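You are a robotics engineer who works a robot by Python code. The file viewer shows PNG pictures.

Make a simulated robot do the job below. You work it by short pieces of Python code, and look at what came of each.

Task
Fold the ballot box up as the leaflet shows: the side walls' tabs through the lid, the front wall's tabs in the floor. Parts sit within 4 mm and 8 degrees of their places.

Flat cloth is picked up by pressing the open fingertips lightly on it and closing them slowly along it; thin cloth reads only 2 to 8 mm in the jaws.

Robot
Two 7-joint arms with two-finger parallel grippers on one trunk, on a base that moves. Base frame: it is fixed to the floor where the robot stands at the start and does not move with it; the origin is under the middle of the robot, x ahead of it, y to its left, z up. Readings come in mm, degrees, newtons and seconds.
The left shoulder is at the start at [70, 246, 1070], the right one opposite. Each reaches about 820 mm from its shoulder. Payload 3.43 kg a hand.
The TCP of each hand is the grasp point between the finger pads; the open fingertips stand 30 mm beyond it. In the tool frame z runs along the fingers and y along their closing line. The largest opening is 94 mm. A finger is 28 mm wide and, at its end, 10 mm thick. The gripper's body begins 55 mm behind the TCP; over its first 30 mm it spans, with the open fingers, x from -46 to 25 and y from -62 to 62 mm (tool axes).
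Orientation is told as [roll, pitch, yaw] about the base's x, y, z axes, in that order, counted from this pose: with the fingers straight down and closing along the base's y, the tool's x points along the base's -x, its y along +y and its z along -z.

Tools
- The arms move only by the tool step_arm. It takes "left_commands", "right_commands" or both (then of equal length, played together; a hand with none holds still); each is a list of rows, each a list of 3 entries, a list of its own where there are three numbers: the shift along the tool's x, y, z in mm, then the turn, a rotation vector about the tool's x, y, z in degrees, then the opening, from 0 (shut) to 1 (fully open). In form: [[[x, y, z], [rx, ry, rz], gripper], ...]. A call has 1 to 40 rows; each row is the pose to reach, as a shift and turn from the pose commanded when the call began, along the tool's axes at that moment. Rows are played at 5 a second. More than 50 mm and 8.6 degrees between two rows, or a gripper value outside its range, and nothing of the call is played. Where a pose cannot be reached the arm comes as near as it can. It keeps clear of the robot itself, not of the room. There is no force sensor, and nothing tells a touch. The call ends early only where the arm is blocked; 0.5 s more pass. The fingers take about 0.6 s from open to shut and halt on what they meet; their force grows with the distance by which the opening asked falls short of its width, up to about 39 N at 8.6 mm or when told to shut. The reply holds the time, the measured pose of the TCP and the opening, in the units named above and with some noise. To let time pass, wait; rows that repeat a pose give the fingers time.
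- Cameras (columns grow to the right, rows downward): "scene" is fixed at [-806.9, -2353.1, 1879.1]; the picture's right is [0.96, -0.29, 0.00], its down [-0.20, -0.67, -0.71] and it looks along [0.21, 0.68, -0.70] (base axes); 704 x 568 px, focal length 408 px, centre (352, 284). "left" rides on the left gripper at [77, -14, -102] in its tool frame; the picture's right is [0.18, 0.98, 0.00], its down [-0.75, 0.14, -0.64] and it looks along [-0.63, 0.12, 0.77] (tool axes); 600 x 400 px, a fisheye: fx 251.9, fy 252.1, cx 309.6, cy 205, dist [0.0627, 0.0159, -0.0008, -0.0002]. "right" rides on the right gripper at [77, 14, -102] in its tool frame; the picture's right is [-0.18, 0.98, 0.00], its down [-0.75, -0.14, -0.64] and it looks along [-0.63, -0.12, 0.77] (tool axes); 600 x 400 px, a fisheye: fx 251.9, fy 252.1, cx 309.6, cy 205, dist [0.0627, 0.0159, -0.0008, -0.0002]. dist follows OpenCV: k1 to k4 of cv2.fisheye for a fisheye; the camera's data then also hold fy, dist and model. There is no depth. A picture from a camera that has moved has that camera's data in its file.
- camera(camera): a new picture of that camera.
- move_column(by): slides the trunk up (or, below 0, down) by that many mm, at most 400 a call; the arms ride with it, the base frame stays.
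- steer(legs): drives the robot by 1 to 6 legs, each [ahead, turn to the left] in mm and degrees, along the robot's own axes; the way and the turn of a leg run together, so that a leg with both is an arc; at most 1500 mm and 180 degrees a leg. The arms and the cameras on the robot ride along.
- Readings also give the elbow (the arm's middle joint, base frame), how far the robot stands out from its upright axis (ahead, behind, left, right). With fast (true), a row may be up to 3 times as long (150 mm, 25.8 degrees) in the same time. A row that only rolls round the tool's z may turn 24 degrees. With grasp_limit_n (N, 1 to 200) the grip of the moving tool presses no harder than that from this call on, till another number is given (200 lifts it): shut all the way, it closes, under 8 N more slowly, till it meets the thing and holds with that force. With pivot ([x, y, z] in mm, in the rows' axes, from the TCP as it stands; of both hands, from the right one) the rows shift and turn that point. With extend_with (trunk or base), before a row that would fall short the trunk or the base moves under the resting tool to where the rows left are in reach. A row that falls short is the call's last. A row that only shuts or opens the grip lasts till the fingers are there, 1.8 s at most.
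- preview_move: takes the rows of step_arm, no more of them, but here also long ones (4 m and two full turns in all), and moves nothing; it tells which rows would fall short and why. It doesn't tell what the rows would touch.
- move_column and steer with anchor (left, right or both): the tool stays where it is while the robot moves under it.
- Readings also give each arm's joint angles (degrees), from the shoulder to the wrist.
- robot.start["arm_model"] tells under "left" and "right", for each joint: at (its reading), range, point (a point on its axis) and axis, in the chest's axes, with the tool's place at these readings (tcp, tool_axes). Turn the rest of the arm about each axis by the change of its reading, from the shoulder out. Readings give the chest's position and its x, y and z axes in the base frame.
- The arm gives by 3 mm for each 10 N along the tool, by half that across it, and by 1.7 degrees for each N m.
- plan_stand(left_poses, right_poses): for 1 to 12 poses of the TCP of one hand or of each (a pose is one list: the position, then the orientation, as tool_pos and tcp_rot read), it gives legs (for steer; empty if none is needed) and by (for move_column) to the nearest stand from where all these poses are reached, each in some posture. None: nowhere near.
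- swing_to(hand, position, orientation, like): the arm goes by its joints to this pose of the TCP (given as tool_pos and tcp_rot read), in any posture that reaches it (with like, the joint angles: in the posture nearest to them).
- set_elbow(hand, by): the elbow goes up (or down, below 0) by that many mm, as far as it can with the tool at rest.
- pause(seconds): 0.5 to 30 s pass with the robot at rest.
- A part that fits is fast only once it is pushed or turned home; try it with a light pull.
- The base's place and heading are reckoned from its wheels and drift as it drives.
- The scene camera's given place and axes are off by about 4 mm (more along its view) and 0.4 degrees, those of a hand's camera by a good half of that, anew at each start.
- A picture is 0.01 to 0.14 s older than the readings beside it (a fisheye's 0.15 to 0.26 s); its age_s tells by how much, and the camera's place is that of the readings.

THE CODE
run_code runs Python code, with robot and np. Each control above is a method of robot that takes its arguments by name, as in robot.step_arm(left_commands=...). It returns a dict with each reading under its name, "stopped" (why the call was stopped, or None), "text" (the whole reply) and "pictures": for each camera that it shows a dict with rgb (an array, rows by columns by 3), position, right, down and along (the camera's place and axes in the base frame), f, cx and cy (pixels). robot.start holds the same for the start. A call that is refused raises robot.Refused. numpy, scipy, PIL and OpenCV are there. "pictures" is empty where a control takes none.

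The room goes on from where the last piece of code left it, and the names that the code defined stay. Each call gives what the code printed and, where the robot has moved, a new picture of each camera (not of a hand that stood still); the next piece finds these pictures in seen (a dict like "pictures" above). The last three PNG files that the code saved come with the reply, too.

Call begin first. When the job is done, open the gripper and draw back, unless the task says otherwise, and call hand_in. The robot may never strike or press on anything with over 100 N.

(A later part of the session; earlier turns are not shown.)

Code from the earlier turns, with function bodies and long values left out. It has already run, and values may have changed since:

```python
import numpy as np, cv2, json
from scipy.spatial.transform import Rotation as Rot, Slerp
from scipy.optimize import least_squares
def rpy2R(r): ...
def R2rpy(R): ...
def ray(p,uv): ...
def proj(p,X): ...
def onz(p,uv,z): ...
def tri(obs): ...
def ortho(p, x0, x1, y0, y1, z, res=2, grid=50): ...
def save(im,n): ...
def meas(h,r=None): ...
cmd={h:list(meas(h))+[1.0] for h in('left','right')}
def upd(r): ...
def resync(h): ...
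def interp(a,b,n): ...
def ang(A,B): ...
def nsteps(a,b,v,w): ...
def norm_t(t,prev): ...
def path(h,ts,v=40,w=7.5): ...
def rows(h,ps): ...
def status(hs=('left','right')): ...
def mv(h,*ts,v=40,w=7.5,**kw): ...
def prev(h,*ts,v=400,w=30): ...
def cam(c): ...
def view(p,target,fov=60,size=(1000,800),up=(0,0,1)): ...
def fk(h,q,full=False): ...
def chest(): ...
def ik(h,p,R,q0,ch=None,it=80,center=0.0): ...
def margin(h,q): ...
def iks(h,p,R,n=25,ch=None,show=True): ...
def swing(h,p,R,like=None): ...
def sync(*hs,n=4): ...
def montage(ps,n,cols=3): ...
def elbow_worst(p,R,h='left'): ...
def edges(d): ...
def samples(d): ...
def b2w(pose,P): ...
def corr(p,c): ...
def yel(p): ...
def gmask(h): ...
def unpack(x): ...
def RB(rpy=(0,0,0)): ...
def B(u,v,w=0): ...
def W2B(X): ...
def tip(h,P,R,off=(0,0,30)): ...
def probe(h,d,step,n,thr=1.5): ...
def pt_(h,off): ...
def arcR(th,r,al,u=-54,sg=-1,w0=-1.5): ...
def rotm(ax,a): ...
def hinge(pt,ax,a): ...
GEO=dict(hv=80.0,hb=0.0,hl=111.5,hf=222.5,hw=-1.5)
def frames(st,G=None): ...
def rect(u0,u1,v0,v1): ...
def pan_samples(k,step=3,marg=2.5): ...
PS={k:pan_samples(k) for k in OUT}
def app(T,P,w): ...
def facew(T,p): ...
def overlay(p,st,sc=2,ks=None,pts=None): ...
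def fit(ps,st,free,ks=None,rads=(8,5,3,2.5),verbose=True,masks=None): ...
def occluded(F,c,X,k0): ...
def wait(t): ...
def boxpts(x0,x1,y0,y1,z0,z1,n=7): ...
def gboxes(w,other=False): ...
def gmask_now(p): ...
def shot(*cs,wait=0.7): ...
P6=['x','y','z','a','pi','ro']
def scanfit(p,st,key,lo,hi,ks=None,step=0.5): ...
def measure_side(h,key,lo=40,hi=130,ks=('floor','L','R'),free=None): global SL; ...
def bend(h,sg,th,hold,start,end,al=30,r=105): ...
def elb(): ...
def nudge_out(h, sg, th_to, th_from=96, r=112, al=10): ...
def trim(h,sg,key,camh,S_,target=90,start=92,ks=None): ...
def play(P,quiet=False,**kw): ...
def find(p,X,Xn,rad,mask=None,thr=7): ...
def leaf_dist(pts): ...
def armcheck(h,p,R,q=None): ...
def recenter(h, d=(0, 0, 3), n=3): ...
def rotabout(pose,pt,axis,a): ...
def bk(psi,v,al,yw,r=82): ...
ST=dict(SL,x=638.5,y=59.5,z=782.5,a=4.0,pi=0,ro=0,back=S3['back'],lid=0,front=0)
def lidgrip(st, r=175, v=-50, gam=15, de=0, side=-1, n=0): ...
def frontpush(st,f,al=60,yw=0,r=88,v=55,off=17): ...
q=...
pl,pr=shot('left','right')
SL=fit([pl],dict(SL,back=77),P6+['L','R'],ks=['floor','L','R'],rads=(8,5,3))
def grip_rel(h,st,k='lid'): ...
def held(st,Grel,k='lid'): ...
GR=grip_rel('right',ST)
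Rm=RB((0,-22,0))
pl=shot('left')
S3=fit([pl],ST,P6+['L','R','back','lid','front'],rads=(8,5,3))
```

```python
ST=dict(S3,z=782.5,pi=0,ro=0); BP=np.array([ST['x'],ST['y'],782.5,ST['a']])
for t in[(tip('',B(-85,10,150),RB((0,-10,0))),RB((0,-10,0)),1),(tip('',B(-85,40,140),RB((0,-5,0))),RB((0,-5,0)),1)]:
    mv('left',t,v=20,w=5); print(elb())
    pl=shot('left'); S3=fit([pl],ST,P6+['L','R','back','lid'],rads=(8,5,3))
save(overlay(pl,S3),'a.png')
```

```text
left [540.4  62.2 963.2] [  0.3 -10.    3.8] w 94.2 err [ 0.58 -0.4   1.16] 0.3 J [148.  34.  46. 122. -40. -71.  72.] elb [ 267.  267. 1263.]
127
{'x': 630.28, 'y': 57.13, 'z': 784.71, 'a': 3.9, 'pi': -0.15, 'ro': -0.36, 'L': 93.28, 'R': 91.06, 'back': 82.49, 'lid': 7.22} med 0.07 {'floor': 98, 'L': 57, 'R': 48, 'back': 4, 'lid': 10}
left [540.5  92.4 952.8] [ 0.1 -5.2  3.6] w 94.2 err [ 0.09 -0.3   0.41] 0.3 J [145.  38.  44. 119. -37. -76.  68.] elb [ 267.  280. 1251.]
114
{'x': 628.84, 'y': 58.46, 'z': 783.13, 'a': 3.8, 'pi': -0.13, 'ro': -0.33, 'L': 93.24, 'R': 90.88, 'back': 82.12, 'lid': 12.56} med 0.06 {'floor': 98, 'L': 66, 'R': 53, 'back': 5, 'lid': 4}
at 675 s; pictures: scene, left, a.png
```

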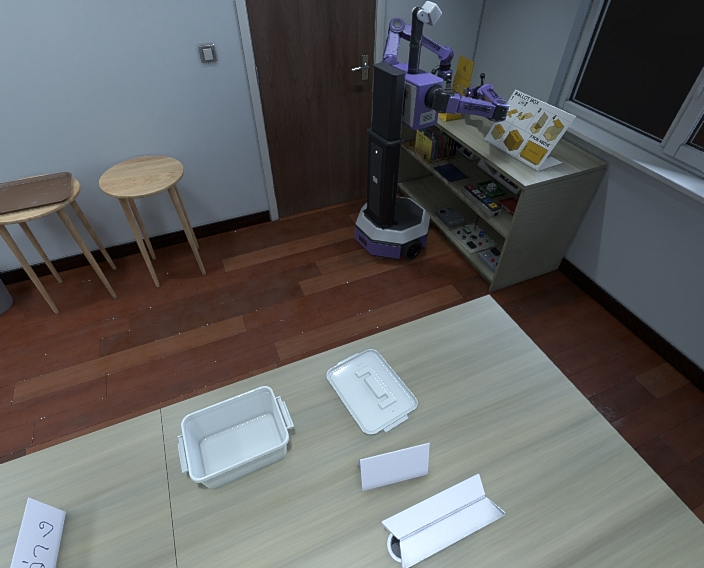

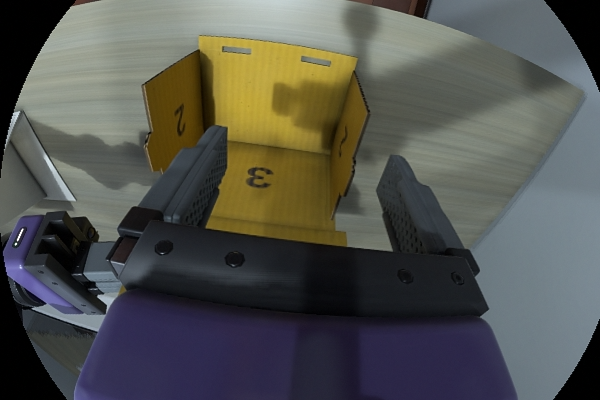

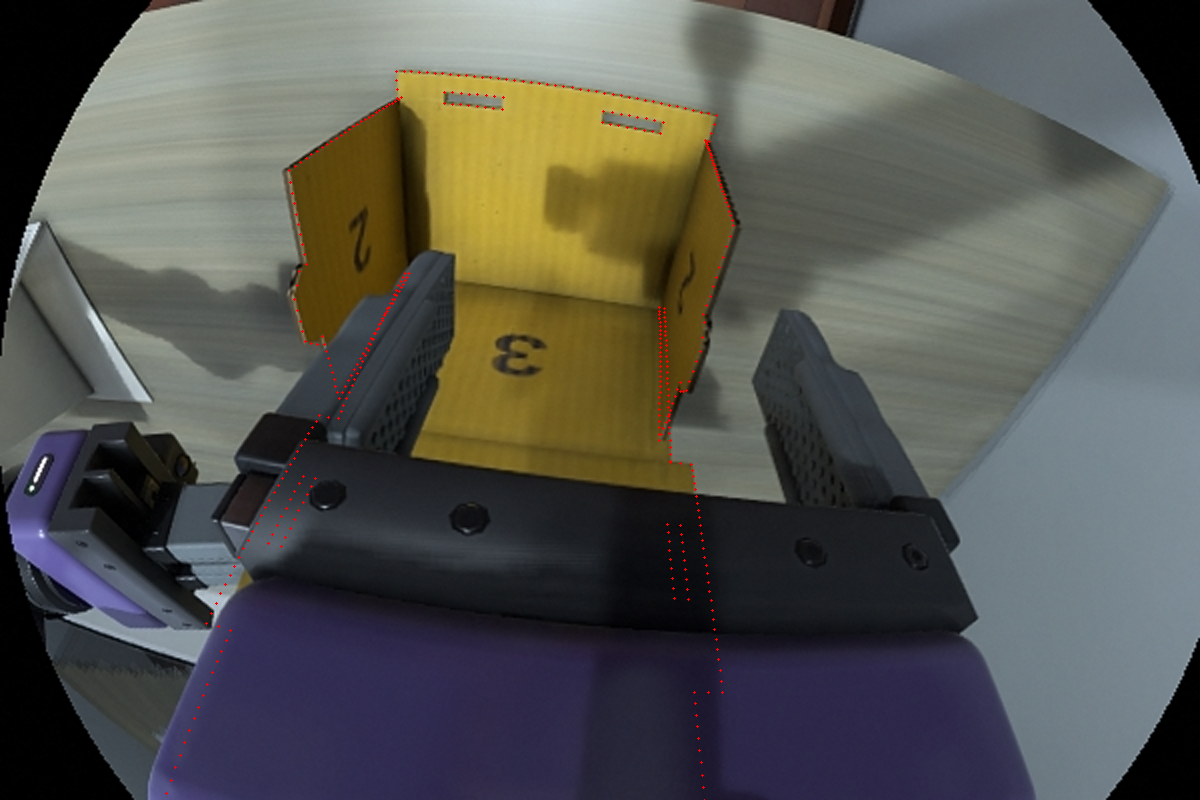

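```python
VW=[(pl,S3)]
for t in[(tip('',B(-85,0,140),RB((0,-5,0))),RB((0,-5,0)),1),(tip('',B(-125,0,100),RB((0,-20,0))),RB((0,-20,0)),0.9),(tip('',B(-128,0,45),RB((0,-28,0))),RB((0,-28,0)),0.9),(tip('',B(-128,-20,145),RB((0,-15,0))),RB((0,-15,0)),1),(tip('',B(-70,120,145),RB((0,0,0))),RB((0,0,0)),1)]:
    mv('left',t,v=20,w=5); print(elb())
    pl=shot('left'); S3=fit([pl],dict(ST,lid=5),P6+['L','R'],ks=['floor','L','R'],rads=(8,5,3)); VW.append((pl,S3))
montage([v[0] for v in VW],'a.png')
```

```text
left [543.2  51.4 952. ] [ 0.2 -5.3  3.6] w 94.2 err [ 0.13 -1.39 -0.39] 0.4 J [144.  31.  47. 118. -36. -74.  71.] elb [ 290.  253. 1260.]
143
{'x': 628.58, 'y': 58.64, 'z': 784.76, 'a': 3.93, 'pi': -0.16, 'ro': 0.14, 'L': 92.9, 'R': 91.37} med 0.07 {'floor': 98, 'L': 47, 'R': 45}
left [496.6  49.  911.2] [ -0.1 -20.2   3.7] w 85.0 err [ 1.07 -0.62  0.51] 0.3 J [152.  35.  39. 140. -68. -54.  90.] elb [ 252.  263. 1270.]
129
{'x': 629.93, 'y': 58.83, 'z': 784.1, 'a': 3.79, 'pi': 0.64, 'ro': -0.39, 'L': 92.66, 'R': 90.5} med 0.04 {'floor': 98, 'L': 21, 'R': 25}
STOPPED None
t: 679.4
left_tool_pos: [494.4, 49.2, 863.6]
left_tcp_rot: [0.1, -26.4, 3.9]
left_grip_width: 85.0
left_joint angles: [145.7, 29.9, 34.7, 143.8, -96.0, -49.0, 111.9]
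left_elbow: [283.2, 251.2, 1265.7]
left hand out of reach, approached as far as the arm can: row 3 (row 3: joint 4 at its end (1 is at the shoulder); short by 10.0 mm and 2.0 degrees)
right_tool_pos: [650.2, -18.5, 955.5]
right_tcp_rot: [-8.8, 75.0, -94.4]
right_grip_width: 6.6
right_joint angles: [81.3, 46.3, 90.6, 105.8, -31.5, -25.8, 126.3]
right_elbow: [551.6, -516.2, 1031.0]
left joints allow a turn about the tool's z of: [350.0, -60.0]
trunk travel left (down, up): [-643.0, 197.0]
robot x, y, heading: [156.1, -174.9, 15.1]
stands out: [556.0, 272.0, 451.0, 501.0]
chest position: [157.8, -173.1, 1063.6]
chest axes: [[0.9647, 0.2633, -0.0004], [-0.2633, 0.9647, 0.0001], [0.0004, 0.0, 1.0]]
left [494.4  49.2 863.6] [  0.1 -26.4   3.9] w 85.0 err [5.67 0.03 9.61] 1.6 J [146.  30.  35. 144. -96. -49. 112.] elb [ 283.  251. 1266.]
Traceback (most recent call last):
  File "code69", line 4, in <module>
    mv('left',t,v=20,w=5); print(elb())
    ~~^^^^^^^^^^^^^^^^^^^
  File "code4", line 49, in mv
    def mv(h,*ts,v=40,w=7.5,**kw): return play({h:path(h,ts,v,w)},**kw)
                                          ~~~~^^^^^^^^^^^^^^^^^^^^^^^^^
  File "code47", line 11, in play
    raise RuntimeError('move not completed')
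RuntimeError: move not completed
at 679 s; pictures: scene, left
```

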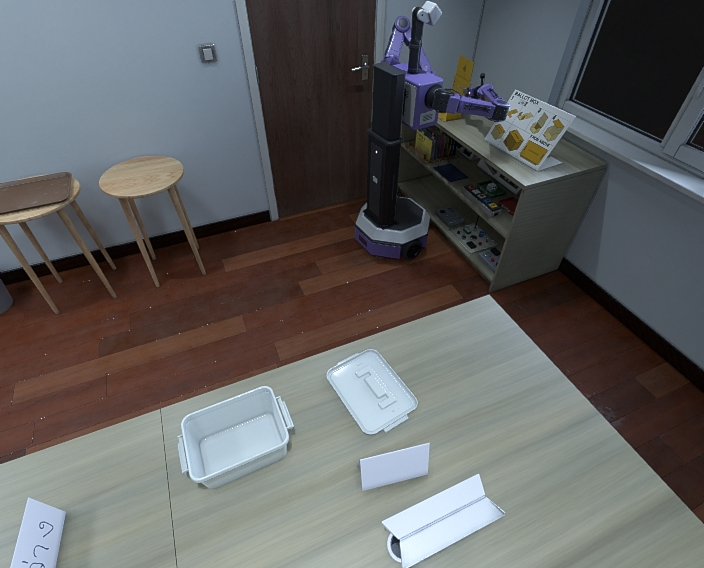

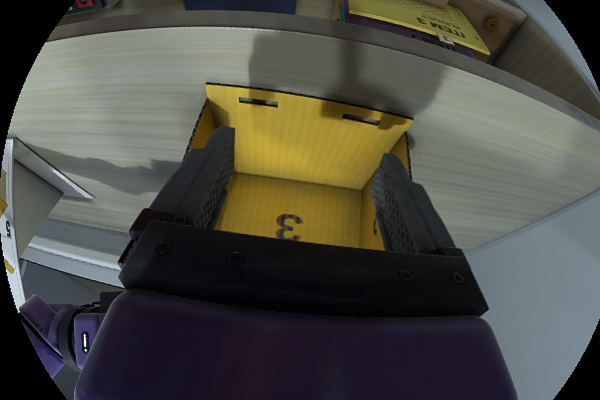

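```python
mv('left',(cmd['left'][0]+[8,0,5],None,0),(None,),(None,),quiet=True); recenter('left',(4,4,4),2)
for t in[(None,),(tip('',B(-115,0,100),RB((0,-20,0))),RB((0,-20,0)),0),(tip('',B(-115,-10,145),RB((0,-15,0))),RB((0,-15,0)),0),(tip('',B(-70,120,145),RB((0,0,0))),RB((0,0,0)),0)]:
    mv('left',t,v=20,w=5); print(elb())
    pl=shot('left'); S3=fit([pl],dict(ST,lid=5),P6+['L','R'],ks=['floor','L','R'],rads=(8,5,3)); VW.append((pl,S3))
montage([v[0] for v in VW[1:]],'a.png')
def jointfit(VW,shared,geo,ks=('floor','L','R'),rad=2.5):
    obs=[]
    for j,(p,st) in enumerate(VW):
        F=frames(st)
        for k in ks:
            P,T,N=PS[k]; w=facew(F[k],p); X=app(F[k],P,w)
            uv,nn,ok=find(p,X,(app(F[k],P+N,w),app(F[k],P+T,w)),rad)
            vd=X-p['position']; ok&=vd@p['along']>5; vd/=np.linalg.norm(vd,axis=1)[:,None]; ok&=np.abs(vd@F[k][:3,2])>0.12; ok&=~occluded(F,p['position'],X,k)
            facing=((N@F[k][:3,:2].T)*vd).sum(1)<0
            if ok.any(): obs.append((j,k,P[ok],w,uv[ok],nn[ok],facing[ok]))
    z0=np.r_[[np.mean([st[k] for p,st in VW]) for k in shared],[GEO[g] for g in geo],0,0,np.concatenate([[st[k] for k in P6] for p,st in VW])]; ns=len(shared); ng=len(geo)
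    def res(z):
        G=dict(GEO,**dict(zip(geo,z[ns:ns+ng]))); b=z[ns+ng:ns+ng+2]
        Fs=[frames(dict(st,**dict(zip(shared,z[:ns])),**dict(zip(P6,z[ns+ng+2+6*j:ns+ng+8+6*j]))),G) for j,(p,st) in enumerate(VW)]
        return np.concatenate([((proj(VW[j][0],app(Fs[j][k],P,w))-uv)*nn).sum(1)+np.where(fc,b[0],b[1]) for j,k,P,w,uv,nn,fc in obs]+[(z-z0)*0.01])
    r=least_squares(res,z0,loss='cauchy',f_scale=0.3)
    print(dict(zip(list(shared)+list(geo)+['bias facing','bias hidden'],np.round(r.x,2).tolist())),np.median(np.abs(r.fun)))
jointfit(VW,['L','R'],[]); jointfit(VW,['L','R'],['hv','hw'])
```

```text
offset [-2.25 -0.88 -0.45] [0.9  0.6  0.63]
left [498.7  48.7 868.7] [  0.2 -26.6   3.9] w 0.1 err [-1.45  0.38  0.55] 0.1 J [146.  30.  35. 142. -94. -48. 110.] elb [ 284.  251. 1265.]
145
{'x': 629.53, 'y': 58.53, 'z': 782.95, 'a': 3.58, 'pi': 0.54, 'ro': -0.62, 'L': 93.06, 'R': 90.3} med 0.06 {'floor': 98, 'L': 33, 'R': 46}
left [504.8  50.  910.9] [ -0.3 -20.1   3.8] w 0.1 err [-0.71 -0.29  0.21] 0.3 J [152.  33.  38. 138. -67. -53.  88.] elb [ 257.  258. 1274.]
134
{'x': 629.95, 'y': 58.11, 'z': 784.56, 'a': 3.76, 'pi': -0.22, 'ro': -0.22, 'L': 93.07, 'R': 91.03} med 0.08 {'floor': 98, 'L': 49, 'R': 63}
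left [508.3  39.3 956.1] [ -0.1 -15.2   3.9] w 0.1 err [-0.37 -1.18 -0.38] 0.2 J [154.  34.  44. 132. -47. -63.  79.] elb [ 250.  260. 1277.]
132
{'x': 628.81, 'y': 59.16, 'z': 783.67, 'a': 3.92, 'pi': -0.08, 'ro': -0.29, 'L': 93.01, 'R': 91.03} med 0.07 {'floor': 98, 'L': 66, 'R': 71}
left [551.7 174.2 956.3] [0.1 0.  3.4] w 0.1 err [-0.97  0.5  -1.2 ] 0.4 J [145.  43.  37. 109. -31. -86.  56.] elb [ 253.  299. 1233.]
94
{'x': 628.4, 'y': 59.38, 'z': 784.02, 'a': 4.09, 'pi': 0.0, 'ro': 1.26, 'L': 91.47, 'R': 91.41} med 0.09 {'floor': 98, 'L': 65, 'R': 91}
{'L': 93.19, 'R': 91.04, 'bias facing': 0.32, 'bias hidden': -0.35} 0.06471222079958466
{'L': 93.22, 'R': 91.15, 'hv': 79.85, 'hw': -0.57, 'bias facing': -0.13, 'bias hidden': 0.12} 0.05625635677892504
at 690 s; pictures: scene, left, a.png
```

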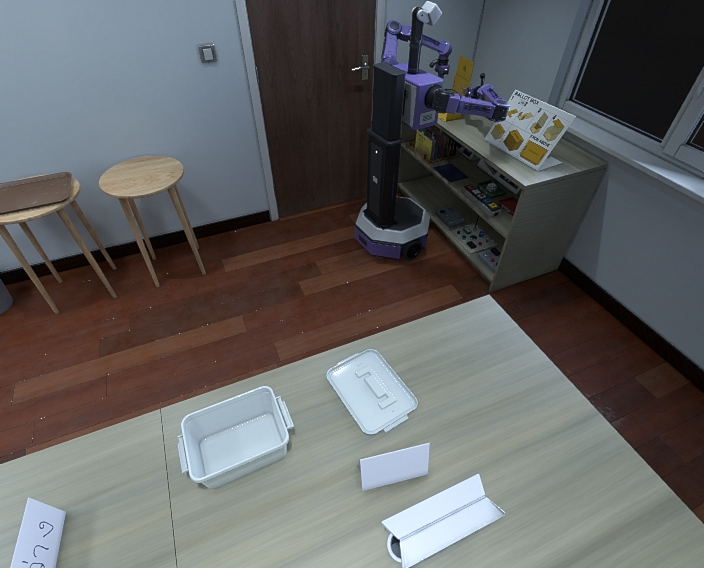

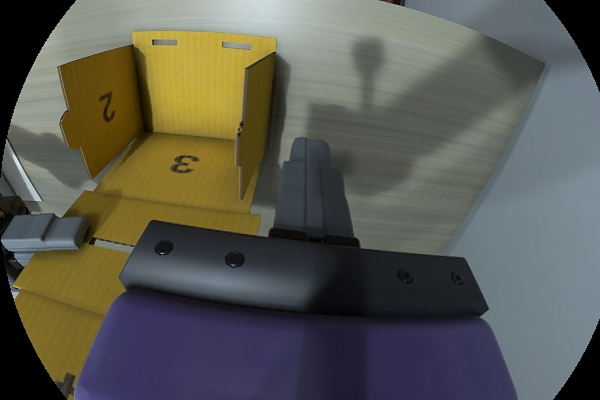

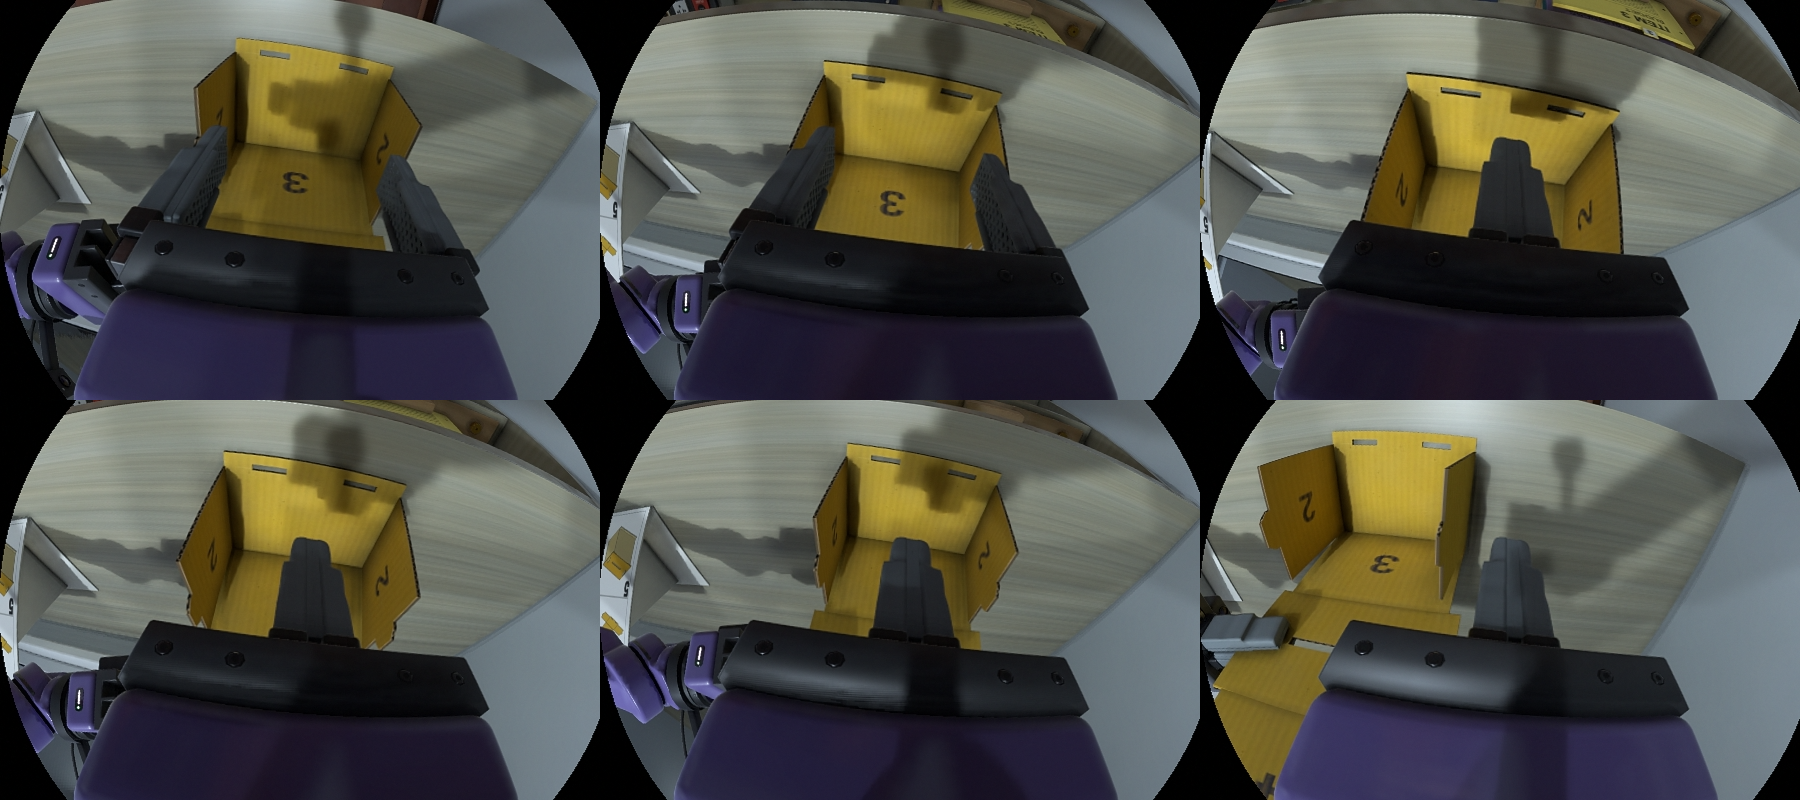

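```python
ST.update(x=629.3,y=58.5,a=3.8,L=93.1,R=91.05,back=82.5,lid=5); BP=np.array([ST['x'],ST['y'],782.5,ST['a']])
VP=(tip('',B(-112,-5,145),RB((0,-15,0))),RB((0,-15,0)),0)
def look():
    global S3,pl
    mv('left',VP,v=25,w=6,quiet=True); pl=shot('left'); S3=fit([pl],dict(S3,x=ST['x'],y=ST['y'],z=783.5,ro=0,pi=0),P6+['L','R'],ks=['floor','L','R'],rads=(8,5,3)); return S3
def push_out(sg,vt,h=112):
    R=RB((sg*(0 if sg>0 else 22),-10,0)); off=(0,sg*9,30)
    def P_(v,hh=h): return (tip('',B(-60,sg*v,hh),R,off),R,0)
    mv('left',P_(vt-22,135),P_(vt-10),v=20,w=6,quiet=True)
    mv('left',P_(vt-5),P_(vt-3),P_(vt-1.5),P_(vt-.7),P_(vt),(None,),quiet=True); q=pt_('left',off)
    mv('left',P_(vt-3),P_(vt-10),P_(vt-22,135),quiet=True); print('pushed',sg,vt,q)
look()
push_out(1,76); push_out(-1,76.5); look()
```

```text
{'x': 628.44, 'y': 59.11, 'z': 783.43, 'a': 3.88, 'pi': -0.11, 'ro': -0.28, 'L': 93.04, 'R': 90.94} med 0.07 {'floor': 98, 'L': 67, 'R': 71}
pushed 1 76 [-58.39  76.12 111.49]
pushed -1 76.5 [-60.16 -75.43 112.33]
{'x': 629.32, 'y': 56.76, 'z': 784.08, 'a': 3.85, 'pi': -0.23, 'ro': -0.32, 'L': 90.99, 'R': 90.5} med 0.08 {'floor': 98, 'L': 64, 'R': 71}
at 703 s; pictures: scene, left
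```

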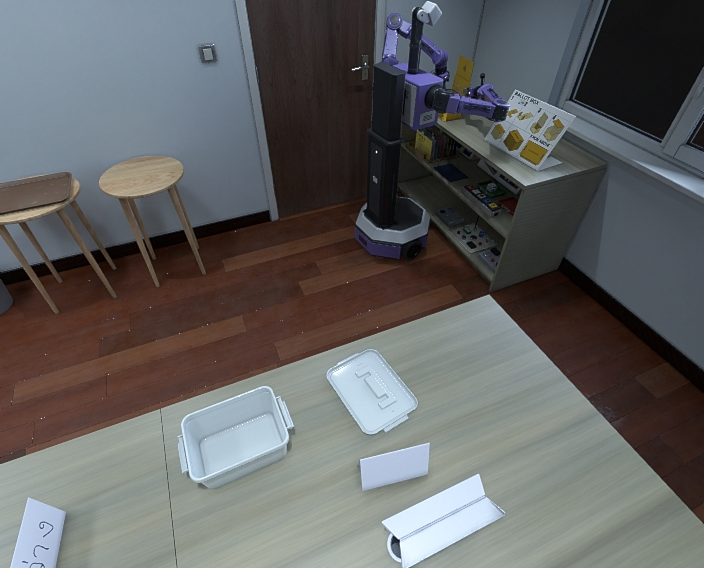

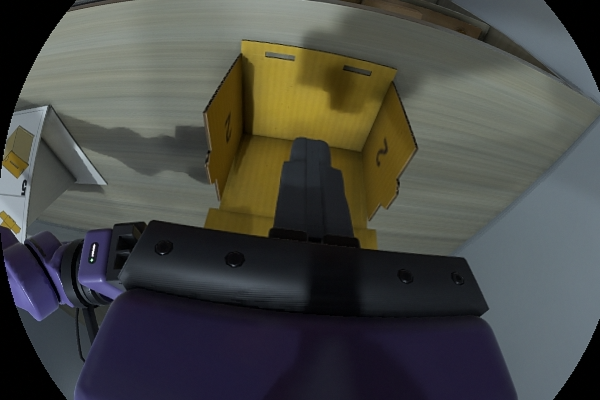

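```python
vl,vr=76,76.5
for it in range(4):
    did=False
    if S3['L']>90.3: vl+=min(1.3,max(0.5,(S3['L']-90.1)*1.5)); push_out(1,vl); did=True
    if S3['R']>90.3: vr+=min(1.3,max(0.5,(S3['R']-90.1)*1.5)); push_out(-1,vr); did=True
    if not did: break
    look()
```

```text
pushed 1 77.3 [-61.19  76.4  112.57]
pushed -1 77.10613353493383 [-60.15 -78.15 112.39]
{'x': 627.93, 'y': 58.0, 'z': 784.02, 'a': 3.91, 'pi': -0.2, 'ro': -0.31, 'L': 90.71, 'R': 90.07} med 0.07 {'floor': 98, 'L': 72, 'R': 70}
pushed 1 78.20781730272367 [-58.81  77.9  113.26]
{'x': 628.21, 'y': 57.28, 'z': 783.75, 'a': 3.8, 'pi': -0.12, 'ro': -0.3, 'L': 90.2, 'R': 90.07} med 0.07 {'floor': 98, 'L': 76, 'R': 72}
at 720 s; pictures: scene
```

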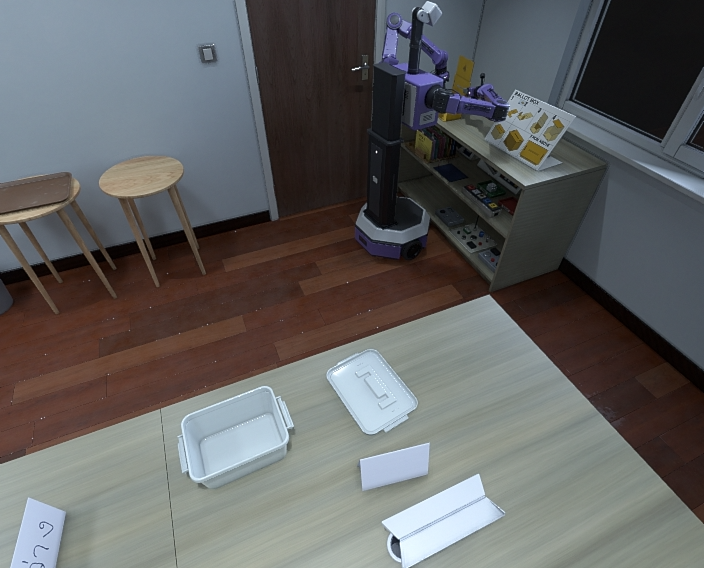

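```python
ST.update(L=90.2,R=90.07,x=628.8,y=58,a=3.85); BP=np.array([ST['x'],ST['y'],782.5,ST['a']])
def held_state(st):
    # back and lid angles that agree with the right hand's pose
    P,R=meas('right')
    def res(z):
        p,Rr_=held(dict(st,back=z[0],lid=z[1]),GR); return np.r_[p-P,100*Rot.from_matrix(Rr_.T@R).as_rotvec()]
    r=least_squares(res,[st['back'],st['lid']]); print('held',r.x,r.fun); return dict(st,back=r.x[0],lid=r.x[1])
ST=held_state(ST)
def frontpush(st,f,al=45,yw=0,r=85,v=35,off=17):
    T=frames(dict(st,front=f))['front']; R=RB((-al,0,yw))
    return (tip('',(T@[222.4+r,v,-1.5-off,1])[:3],R),R,0)
q=None
FP=[(tip('',B(-80,130,200),RB((-25,0,0))),RB((-25,0,0)),0),frontpush(ST,-10,al=55,v=125),frontpush(ST,-10,al=55,v=45),frontpush(ST,30,al=52,v=45),frontpush(ST,60,al=45,v=45),frontpush(ST,90,al=38,v=45),frontpush(ST,124,al=30,v=45)]
for P,R,g in FP:
    print(np.round(P),elbow_worst(P,R),end=' '); q=armcheck('left',P,R,q)
r=prev('left',*FP,v=50,w=8)
```

```text
held [83.37  4.43] [ 0.03 -1.03 -0.33  0.27  0.26 -0.09]
[ 539.  195. 1010.] (11, 133, 437, 627) [141.  61.  48. 103. -15. -97.  49.] 0.0 elbow [ 207.  349. 1173.] wrist [ 534.  275. 1182.] leaf 549
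[ 671.  211. 1099.] (86, 56, 593, 627) [ 118.   37.   59.   49.   31. -119.   42.] 0.0 elbow [ 336.  291. 1166.] wrist [ 661.  366. 1208.] leaf 530
[ 676.  131. 1099.] (85, 136, 564, 627) [ 122.   37.   59.   63.   23. -102.   38.] 0.0 elbow [ 331.  287. 1180.] wrist [ 666.  286. 1208.] leaf 451
[ 617.  126. 1104.] (47, 141, 512, 627) [129.  48.  59.  82.  14. -96.  42.] 0.0 elbow [ 276.  320. 1186.] wrist [ 607.  275. 1221.] leaf 464
[ 579.  121. 1083.] (31, 157, 471, 627) [131.  55.  61.  94.   3. -93.  48.] 0.0 elbow [ 247.  336. 1177.] wrist [ 570.  255. 1217.] leaf 472
[ 558.  117. 1046.] (23, 176, 439, 627) [130.  59.  63. 102.  -8. -91.  52.] 0.0 elbow [ 235.  346. 1164.] wrist [ 550.  234. 1196.] leaf 473
[561. 114. 998.] (26, 202, 426, 627) [126.  57.  63. 106. -19. -88.  54.] 0.0 elbow [ 248.  344. 1158.] wrist [ 555.  208. 1162.] leaf 464
every row is in reach
at 720 s; pictures: scene
```

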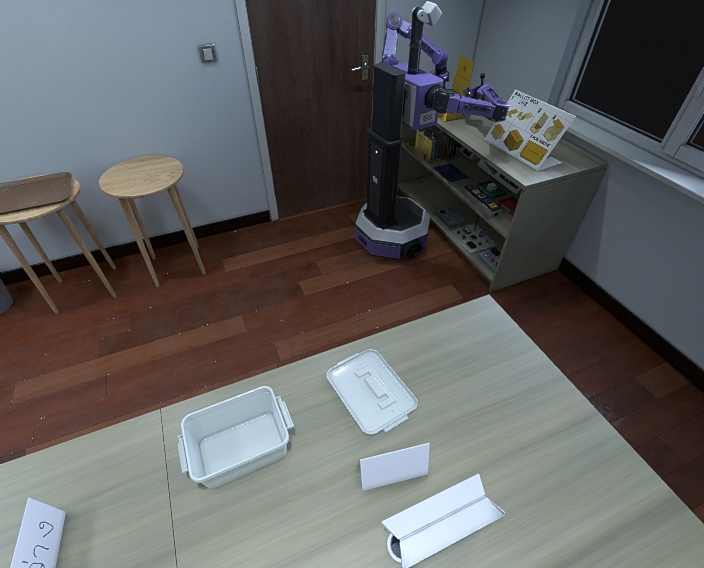

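```python
def support(R,n,hx=14,hy=9.5): return hx*abs(R[:,0]@n)+hy*abs(R[:,1]@n)
def frontpush(st,f,al=None,r=85,v=45,gap=0):
    if al is None: al=np.interp(f,[0,30,60,90,124],[55,52,45,38,30])
    T=frames(dict(st,front=f))['front']; R=RB((-al,0,0))
    return (tip('',(T@[222.4+r,v,-3-gap-support(R,T[:3,2]),1])[:3],R),R,0)
mv('left',(tip('',B(-75,110,190),RB((-15,0,0))),RB((-15,0,0)),0),v=20,w=5); print(elb())
mv('left',(tip('',B(-30,128,260),RB((-40,0,0))),RB((-40,0,0)),0),v=20,w=5); print(elb())
mv('left',frontpush(ST,0,v=120,gap=15),v=20,w=5); print(elb())
pl,pr=shot('left','right')
S3=fit([pl],ST,['x','y','a','back','lid','front'],rads=(8,5,3))
save(overlay(pl,S3),'a.png')
```

```text
left [ 544.6  170.5 1000.7] [-15.1  -0.3   3.7] w 0.1 err [-1.46  0.04 -0.78] 0.4 J [148.  50.  39. 106. -18. -89.  49.] elb [ 225.  318. 1219.]
71
left [ 588.4  204.6 1065.6] [-39.9  -0.2   3.5] w 0.1 err [-0.58  1.66  0.12] 0.4 J [ 138.   52.   46.   83.    9. -102.   39.] elb [ 243.  330. 1195.]
61
left [ 672.5  202.7 1102.3] [-54.9  -0.2   3.8] w 0.1 err [ 1.74 -3.03 -0.63] 0.2 J [ 121.   36.   54.   50.   34. -118.   40.] elb [ 335.  285. 1176.]
116
{'x': 628.08, 'y': 57.2, 'a': 3.72, 'back': 82.72, 'lid': 5.03, 'front': -0.37} med 0.21 {'floor': 3, 'L': 27, 'R': 48, 'back': 70, 'lid': 56, 'front': 60}
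at 725 s; pictures: scene, left, a.png
```

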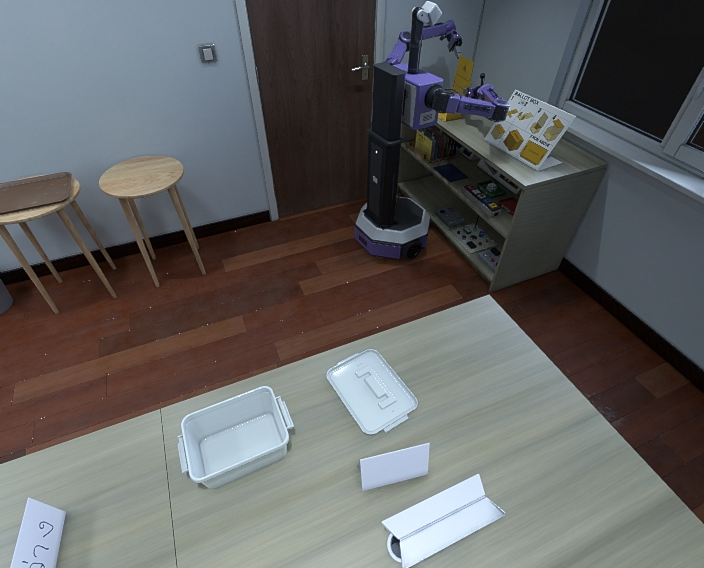

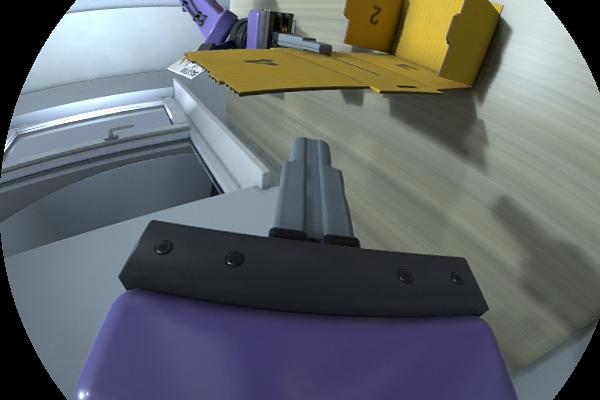

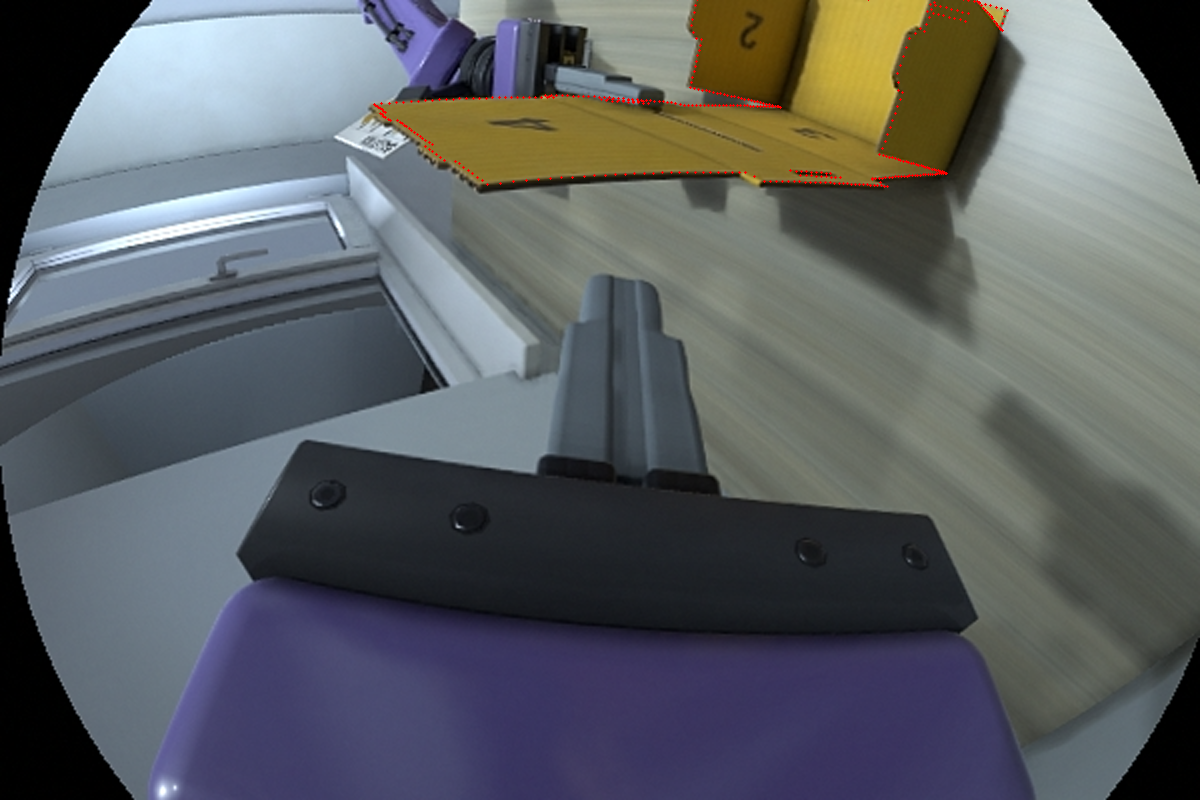

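```python
mv('left',frontpush(ST,0,gap=12),frontpush(ST,0,gap=0),*[frontpush(ST,f) for f in np.arange(5,46,5)],v=15,w=5); print(elb())
pl,pr=shot('left','right')
S3=fit([pl],dict(ST,front=45),['back','lid','front'],rads=(12,8,5,3)); save(overlay(pl,S3),'a.png')
if elb()>45:
    mv('left',*[frontpush(ST,f) for f in np.arange(50,91,5)],v=15,w=5); print(elb())
    pl,pr=shot('left','right')
    S3=fit([pl],dict(ST,front=90),['back','lid','front'],rads=(12,8,5,3)); save(overlay(pl,S3),'b.png')
```

```text
left [ 596.8  122.4 1094.6] [-48.4  -0.6   3.8] w 0.1 err [ 0.28 -1.05 -0.9 ] 0.6 J [139.  48.  49.  88.  14. -92.  38.] elb [ 260.  316. 1211.]
77
{'back': 83.49, 'lid': 8.37, 'front': 36.7} med 0.73 {'floor': 64, 'L': 47, 'R': 85, 'back': 62, 'lid': 63, 'front': 23}
left [ 558.2  117.5 1037.4] [-38.1  -0.5   3.9] w 0.1 err [0.39 0.66 0.65] 0.5 J [145.  52.  42. 103.  -0. -83.  39.] elb [ 225.  329. 1210.]
60
{'back': 89.18, 'lid': -3.72, 'front': 86.76} med 0.53 {'floor': 76, 'L': 14, 'R': 31, 'back': 36, 'lid': 25, 'front': 32}
at 732 s; pictures: scene, left, a.png, b.png
```

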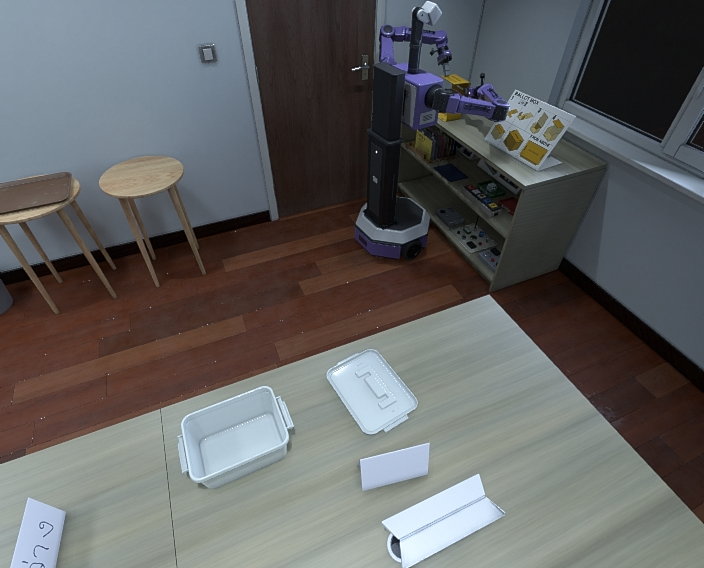

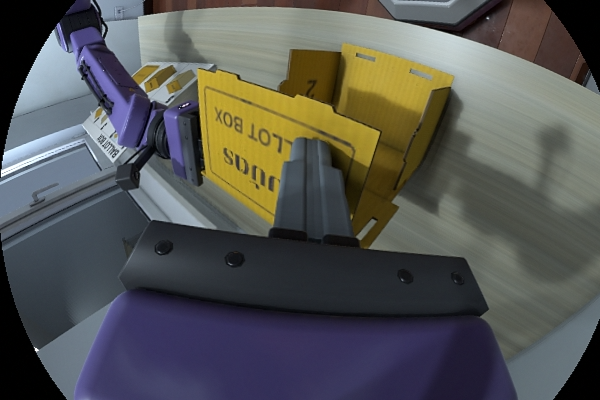

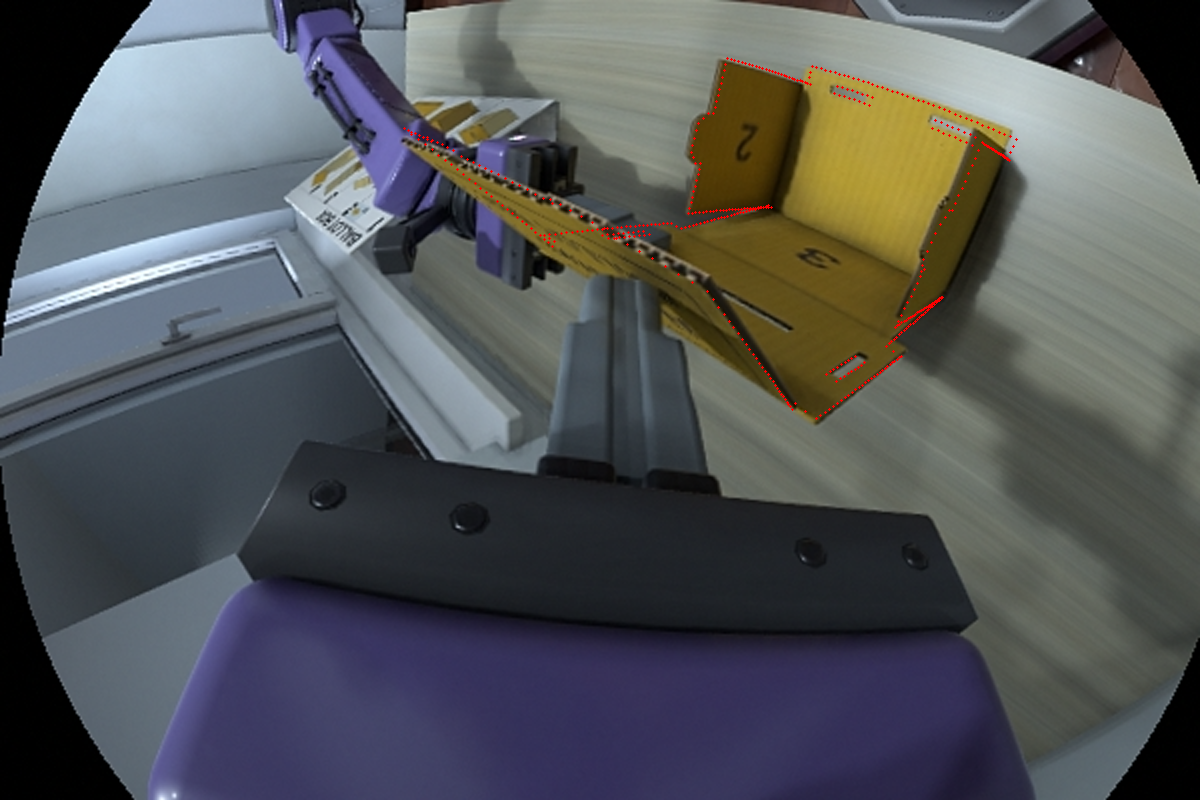

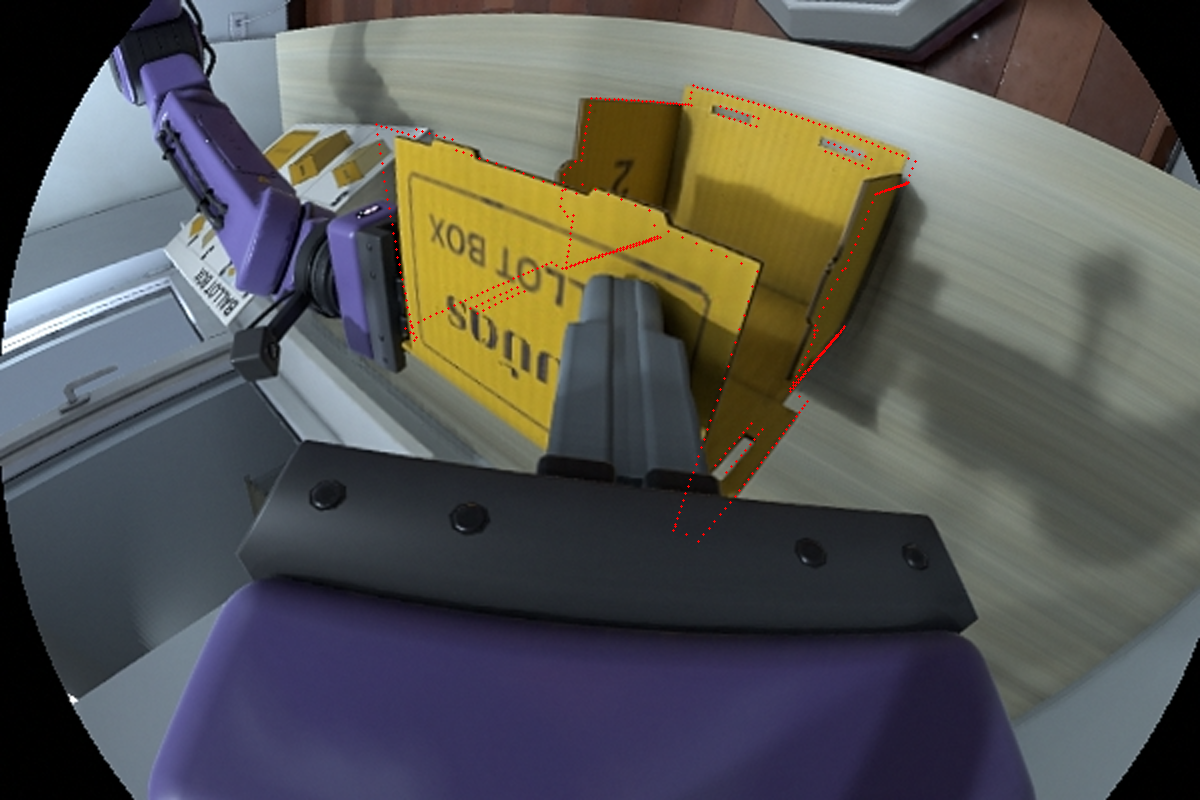

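```python
S3=fit([pl],dict(ST,front=88),P6,ks=['floor','L','R'],rads=(12,8,5,3))
S3=fit([pl],S3,P6+['back','lid','front'],rads=(12,8,5,3)); save(overlay(pl,S3),'b.png')
status()
```

```text
{'x': 627.31, 'y': 57.88, 'z': 785.57, 'a': 5.5, 'pi': 0.17, 'ro': 0.34} med 0.11 {'floor': 98, 'L': 53, 'R': 46}
{'x': 627.61, 'y': 55.85, 'z': 783.37, 'a': 5.32, 'pi': 0.31, 'ro': -0.29, 'back': 82.58, 'lid': 6.78, 'front': 88.7} med 0.1 {'floor': 98, 'L': 43, 'R': 47, 'back': 36, 'lid': 30, 'front': 58}
left [ 558.2  117.3 1037.5] [-37.9  -0.5   3.9] w 0.1 err [0.39 0.46 0.75] 0.5 J [145.  52.  42. 103.  -0. -83.  39.] elb [ 225.  329. 1210.]
right [650.1 -19.2 955.6] [ -7.5  74.8 -92.7] w 6.6 err [-0.11  0.08 -0.46] 0.4 J [ 81.  46.  91. 106. -32. -26. 126.] elb [ 551. -516. 1031.]
at 732 s; pictures: b.png
```

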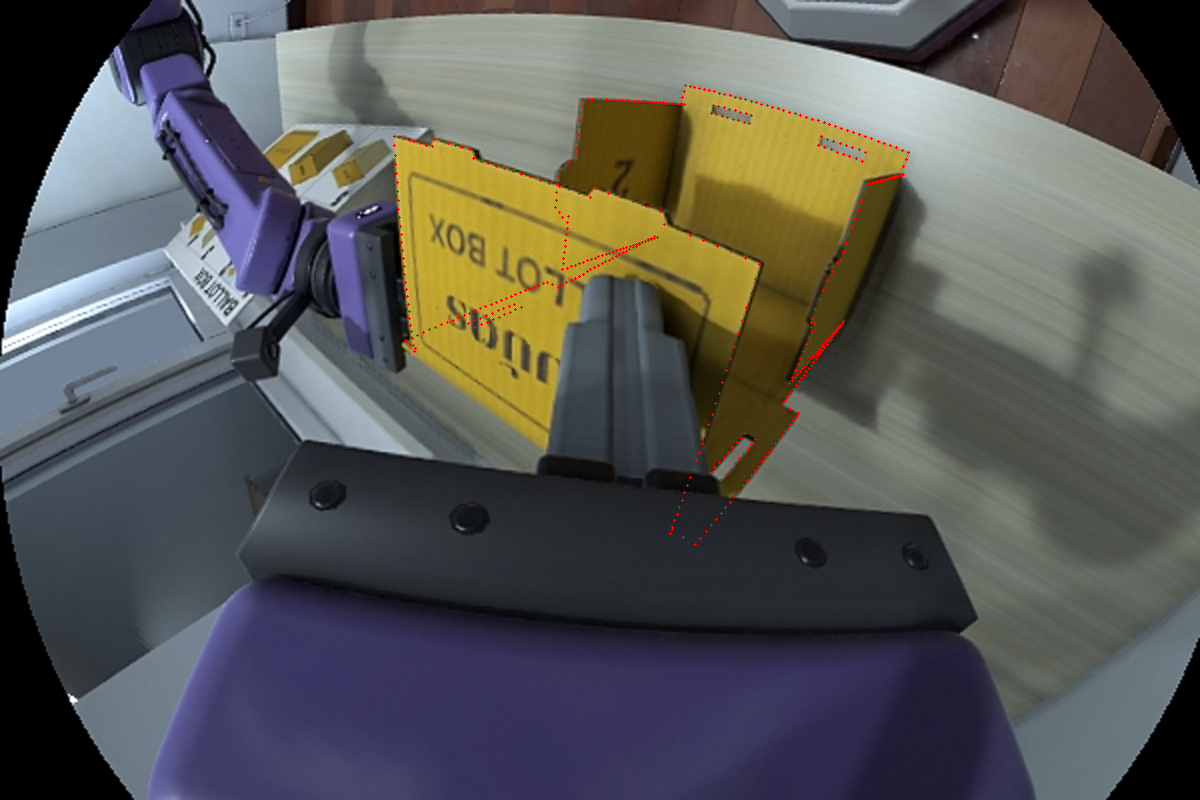

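```python
mv('left',*[frontpush(ST,f) for f in list(np.arange(95,121,5))+[123,124]],v=15,w=5); print(elb())
pl=shot('left'); S4=fit([pl],dict(S3,front=121),P6+['back','lid','front'],rads=(12,8,5,3)); save(overlay(pl,S4),'a.png')
wait(20)
mv('left',*[frontpush(ST,f,al=35) for f in np.arange(120,79,-5)],v=15,w=5); print(elb())
pl=shot('left'); S4=scanfit(pl,S4,'front',75,115); S4=fit([pl],S4,P6+['back','lid','front'],rads=(12,8,5,3)); save(overlay(pl,S4),'b.png')
```

```text
left [563.5 113.6 994.9] [-30.1  -0.2   4. ] w 0.1 err [-0.12 -0.15  0.76] 0.3 J [143.  48.  40. 105.  -9. -78.  40.] elb [ 243.  316. 1218.]
75
{'x': 625.92, 'y': 57.28, 'z': 781.95, 'a': 5.03, 'pi': 0.18, 'ro': -0.43, 'back': 81.3, 'lid': 8.2, 'front': 122.69} med 0.07 {'floor': 98, 'R': 47, 'back': 36, 'lid': 12, 'front': 65}
left [ 561.5  115.7 1054.7] [-34.7  -0.2   3.9] w 0.1 err [-0.01 -0.12  0.63] 0.4 J [147.  49.  42. 101.   1. -86.  42.] elb [ 228.  316. 1224.]
74
{'x': 628.03, 'y': 56.23, 'z': 782.92, 'a': 4.41, 'pi': 0.1, 'ro': -0.46, 'back': 81.03, 'lid': 7.95, 'front': 98.56} med 0.07 {'floor': 98, 'R': 46, 'back': 36, 'lid': 44, 'front': 70}
at 758 s; pictures: scene, left, a.png, b.png
```

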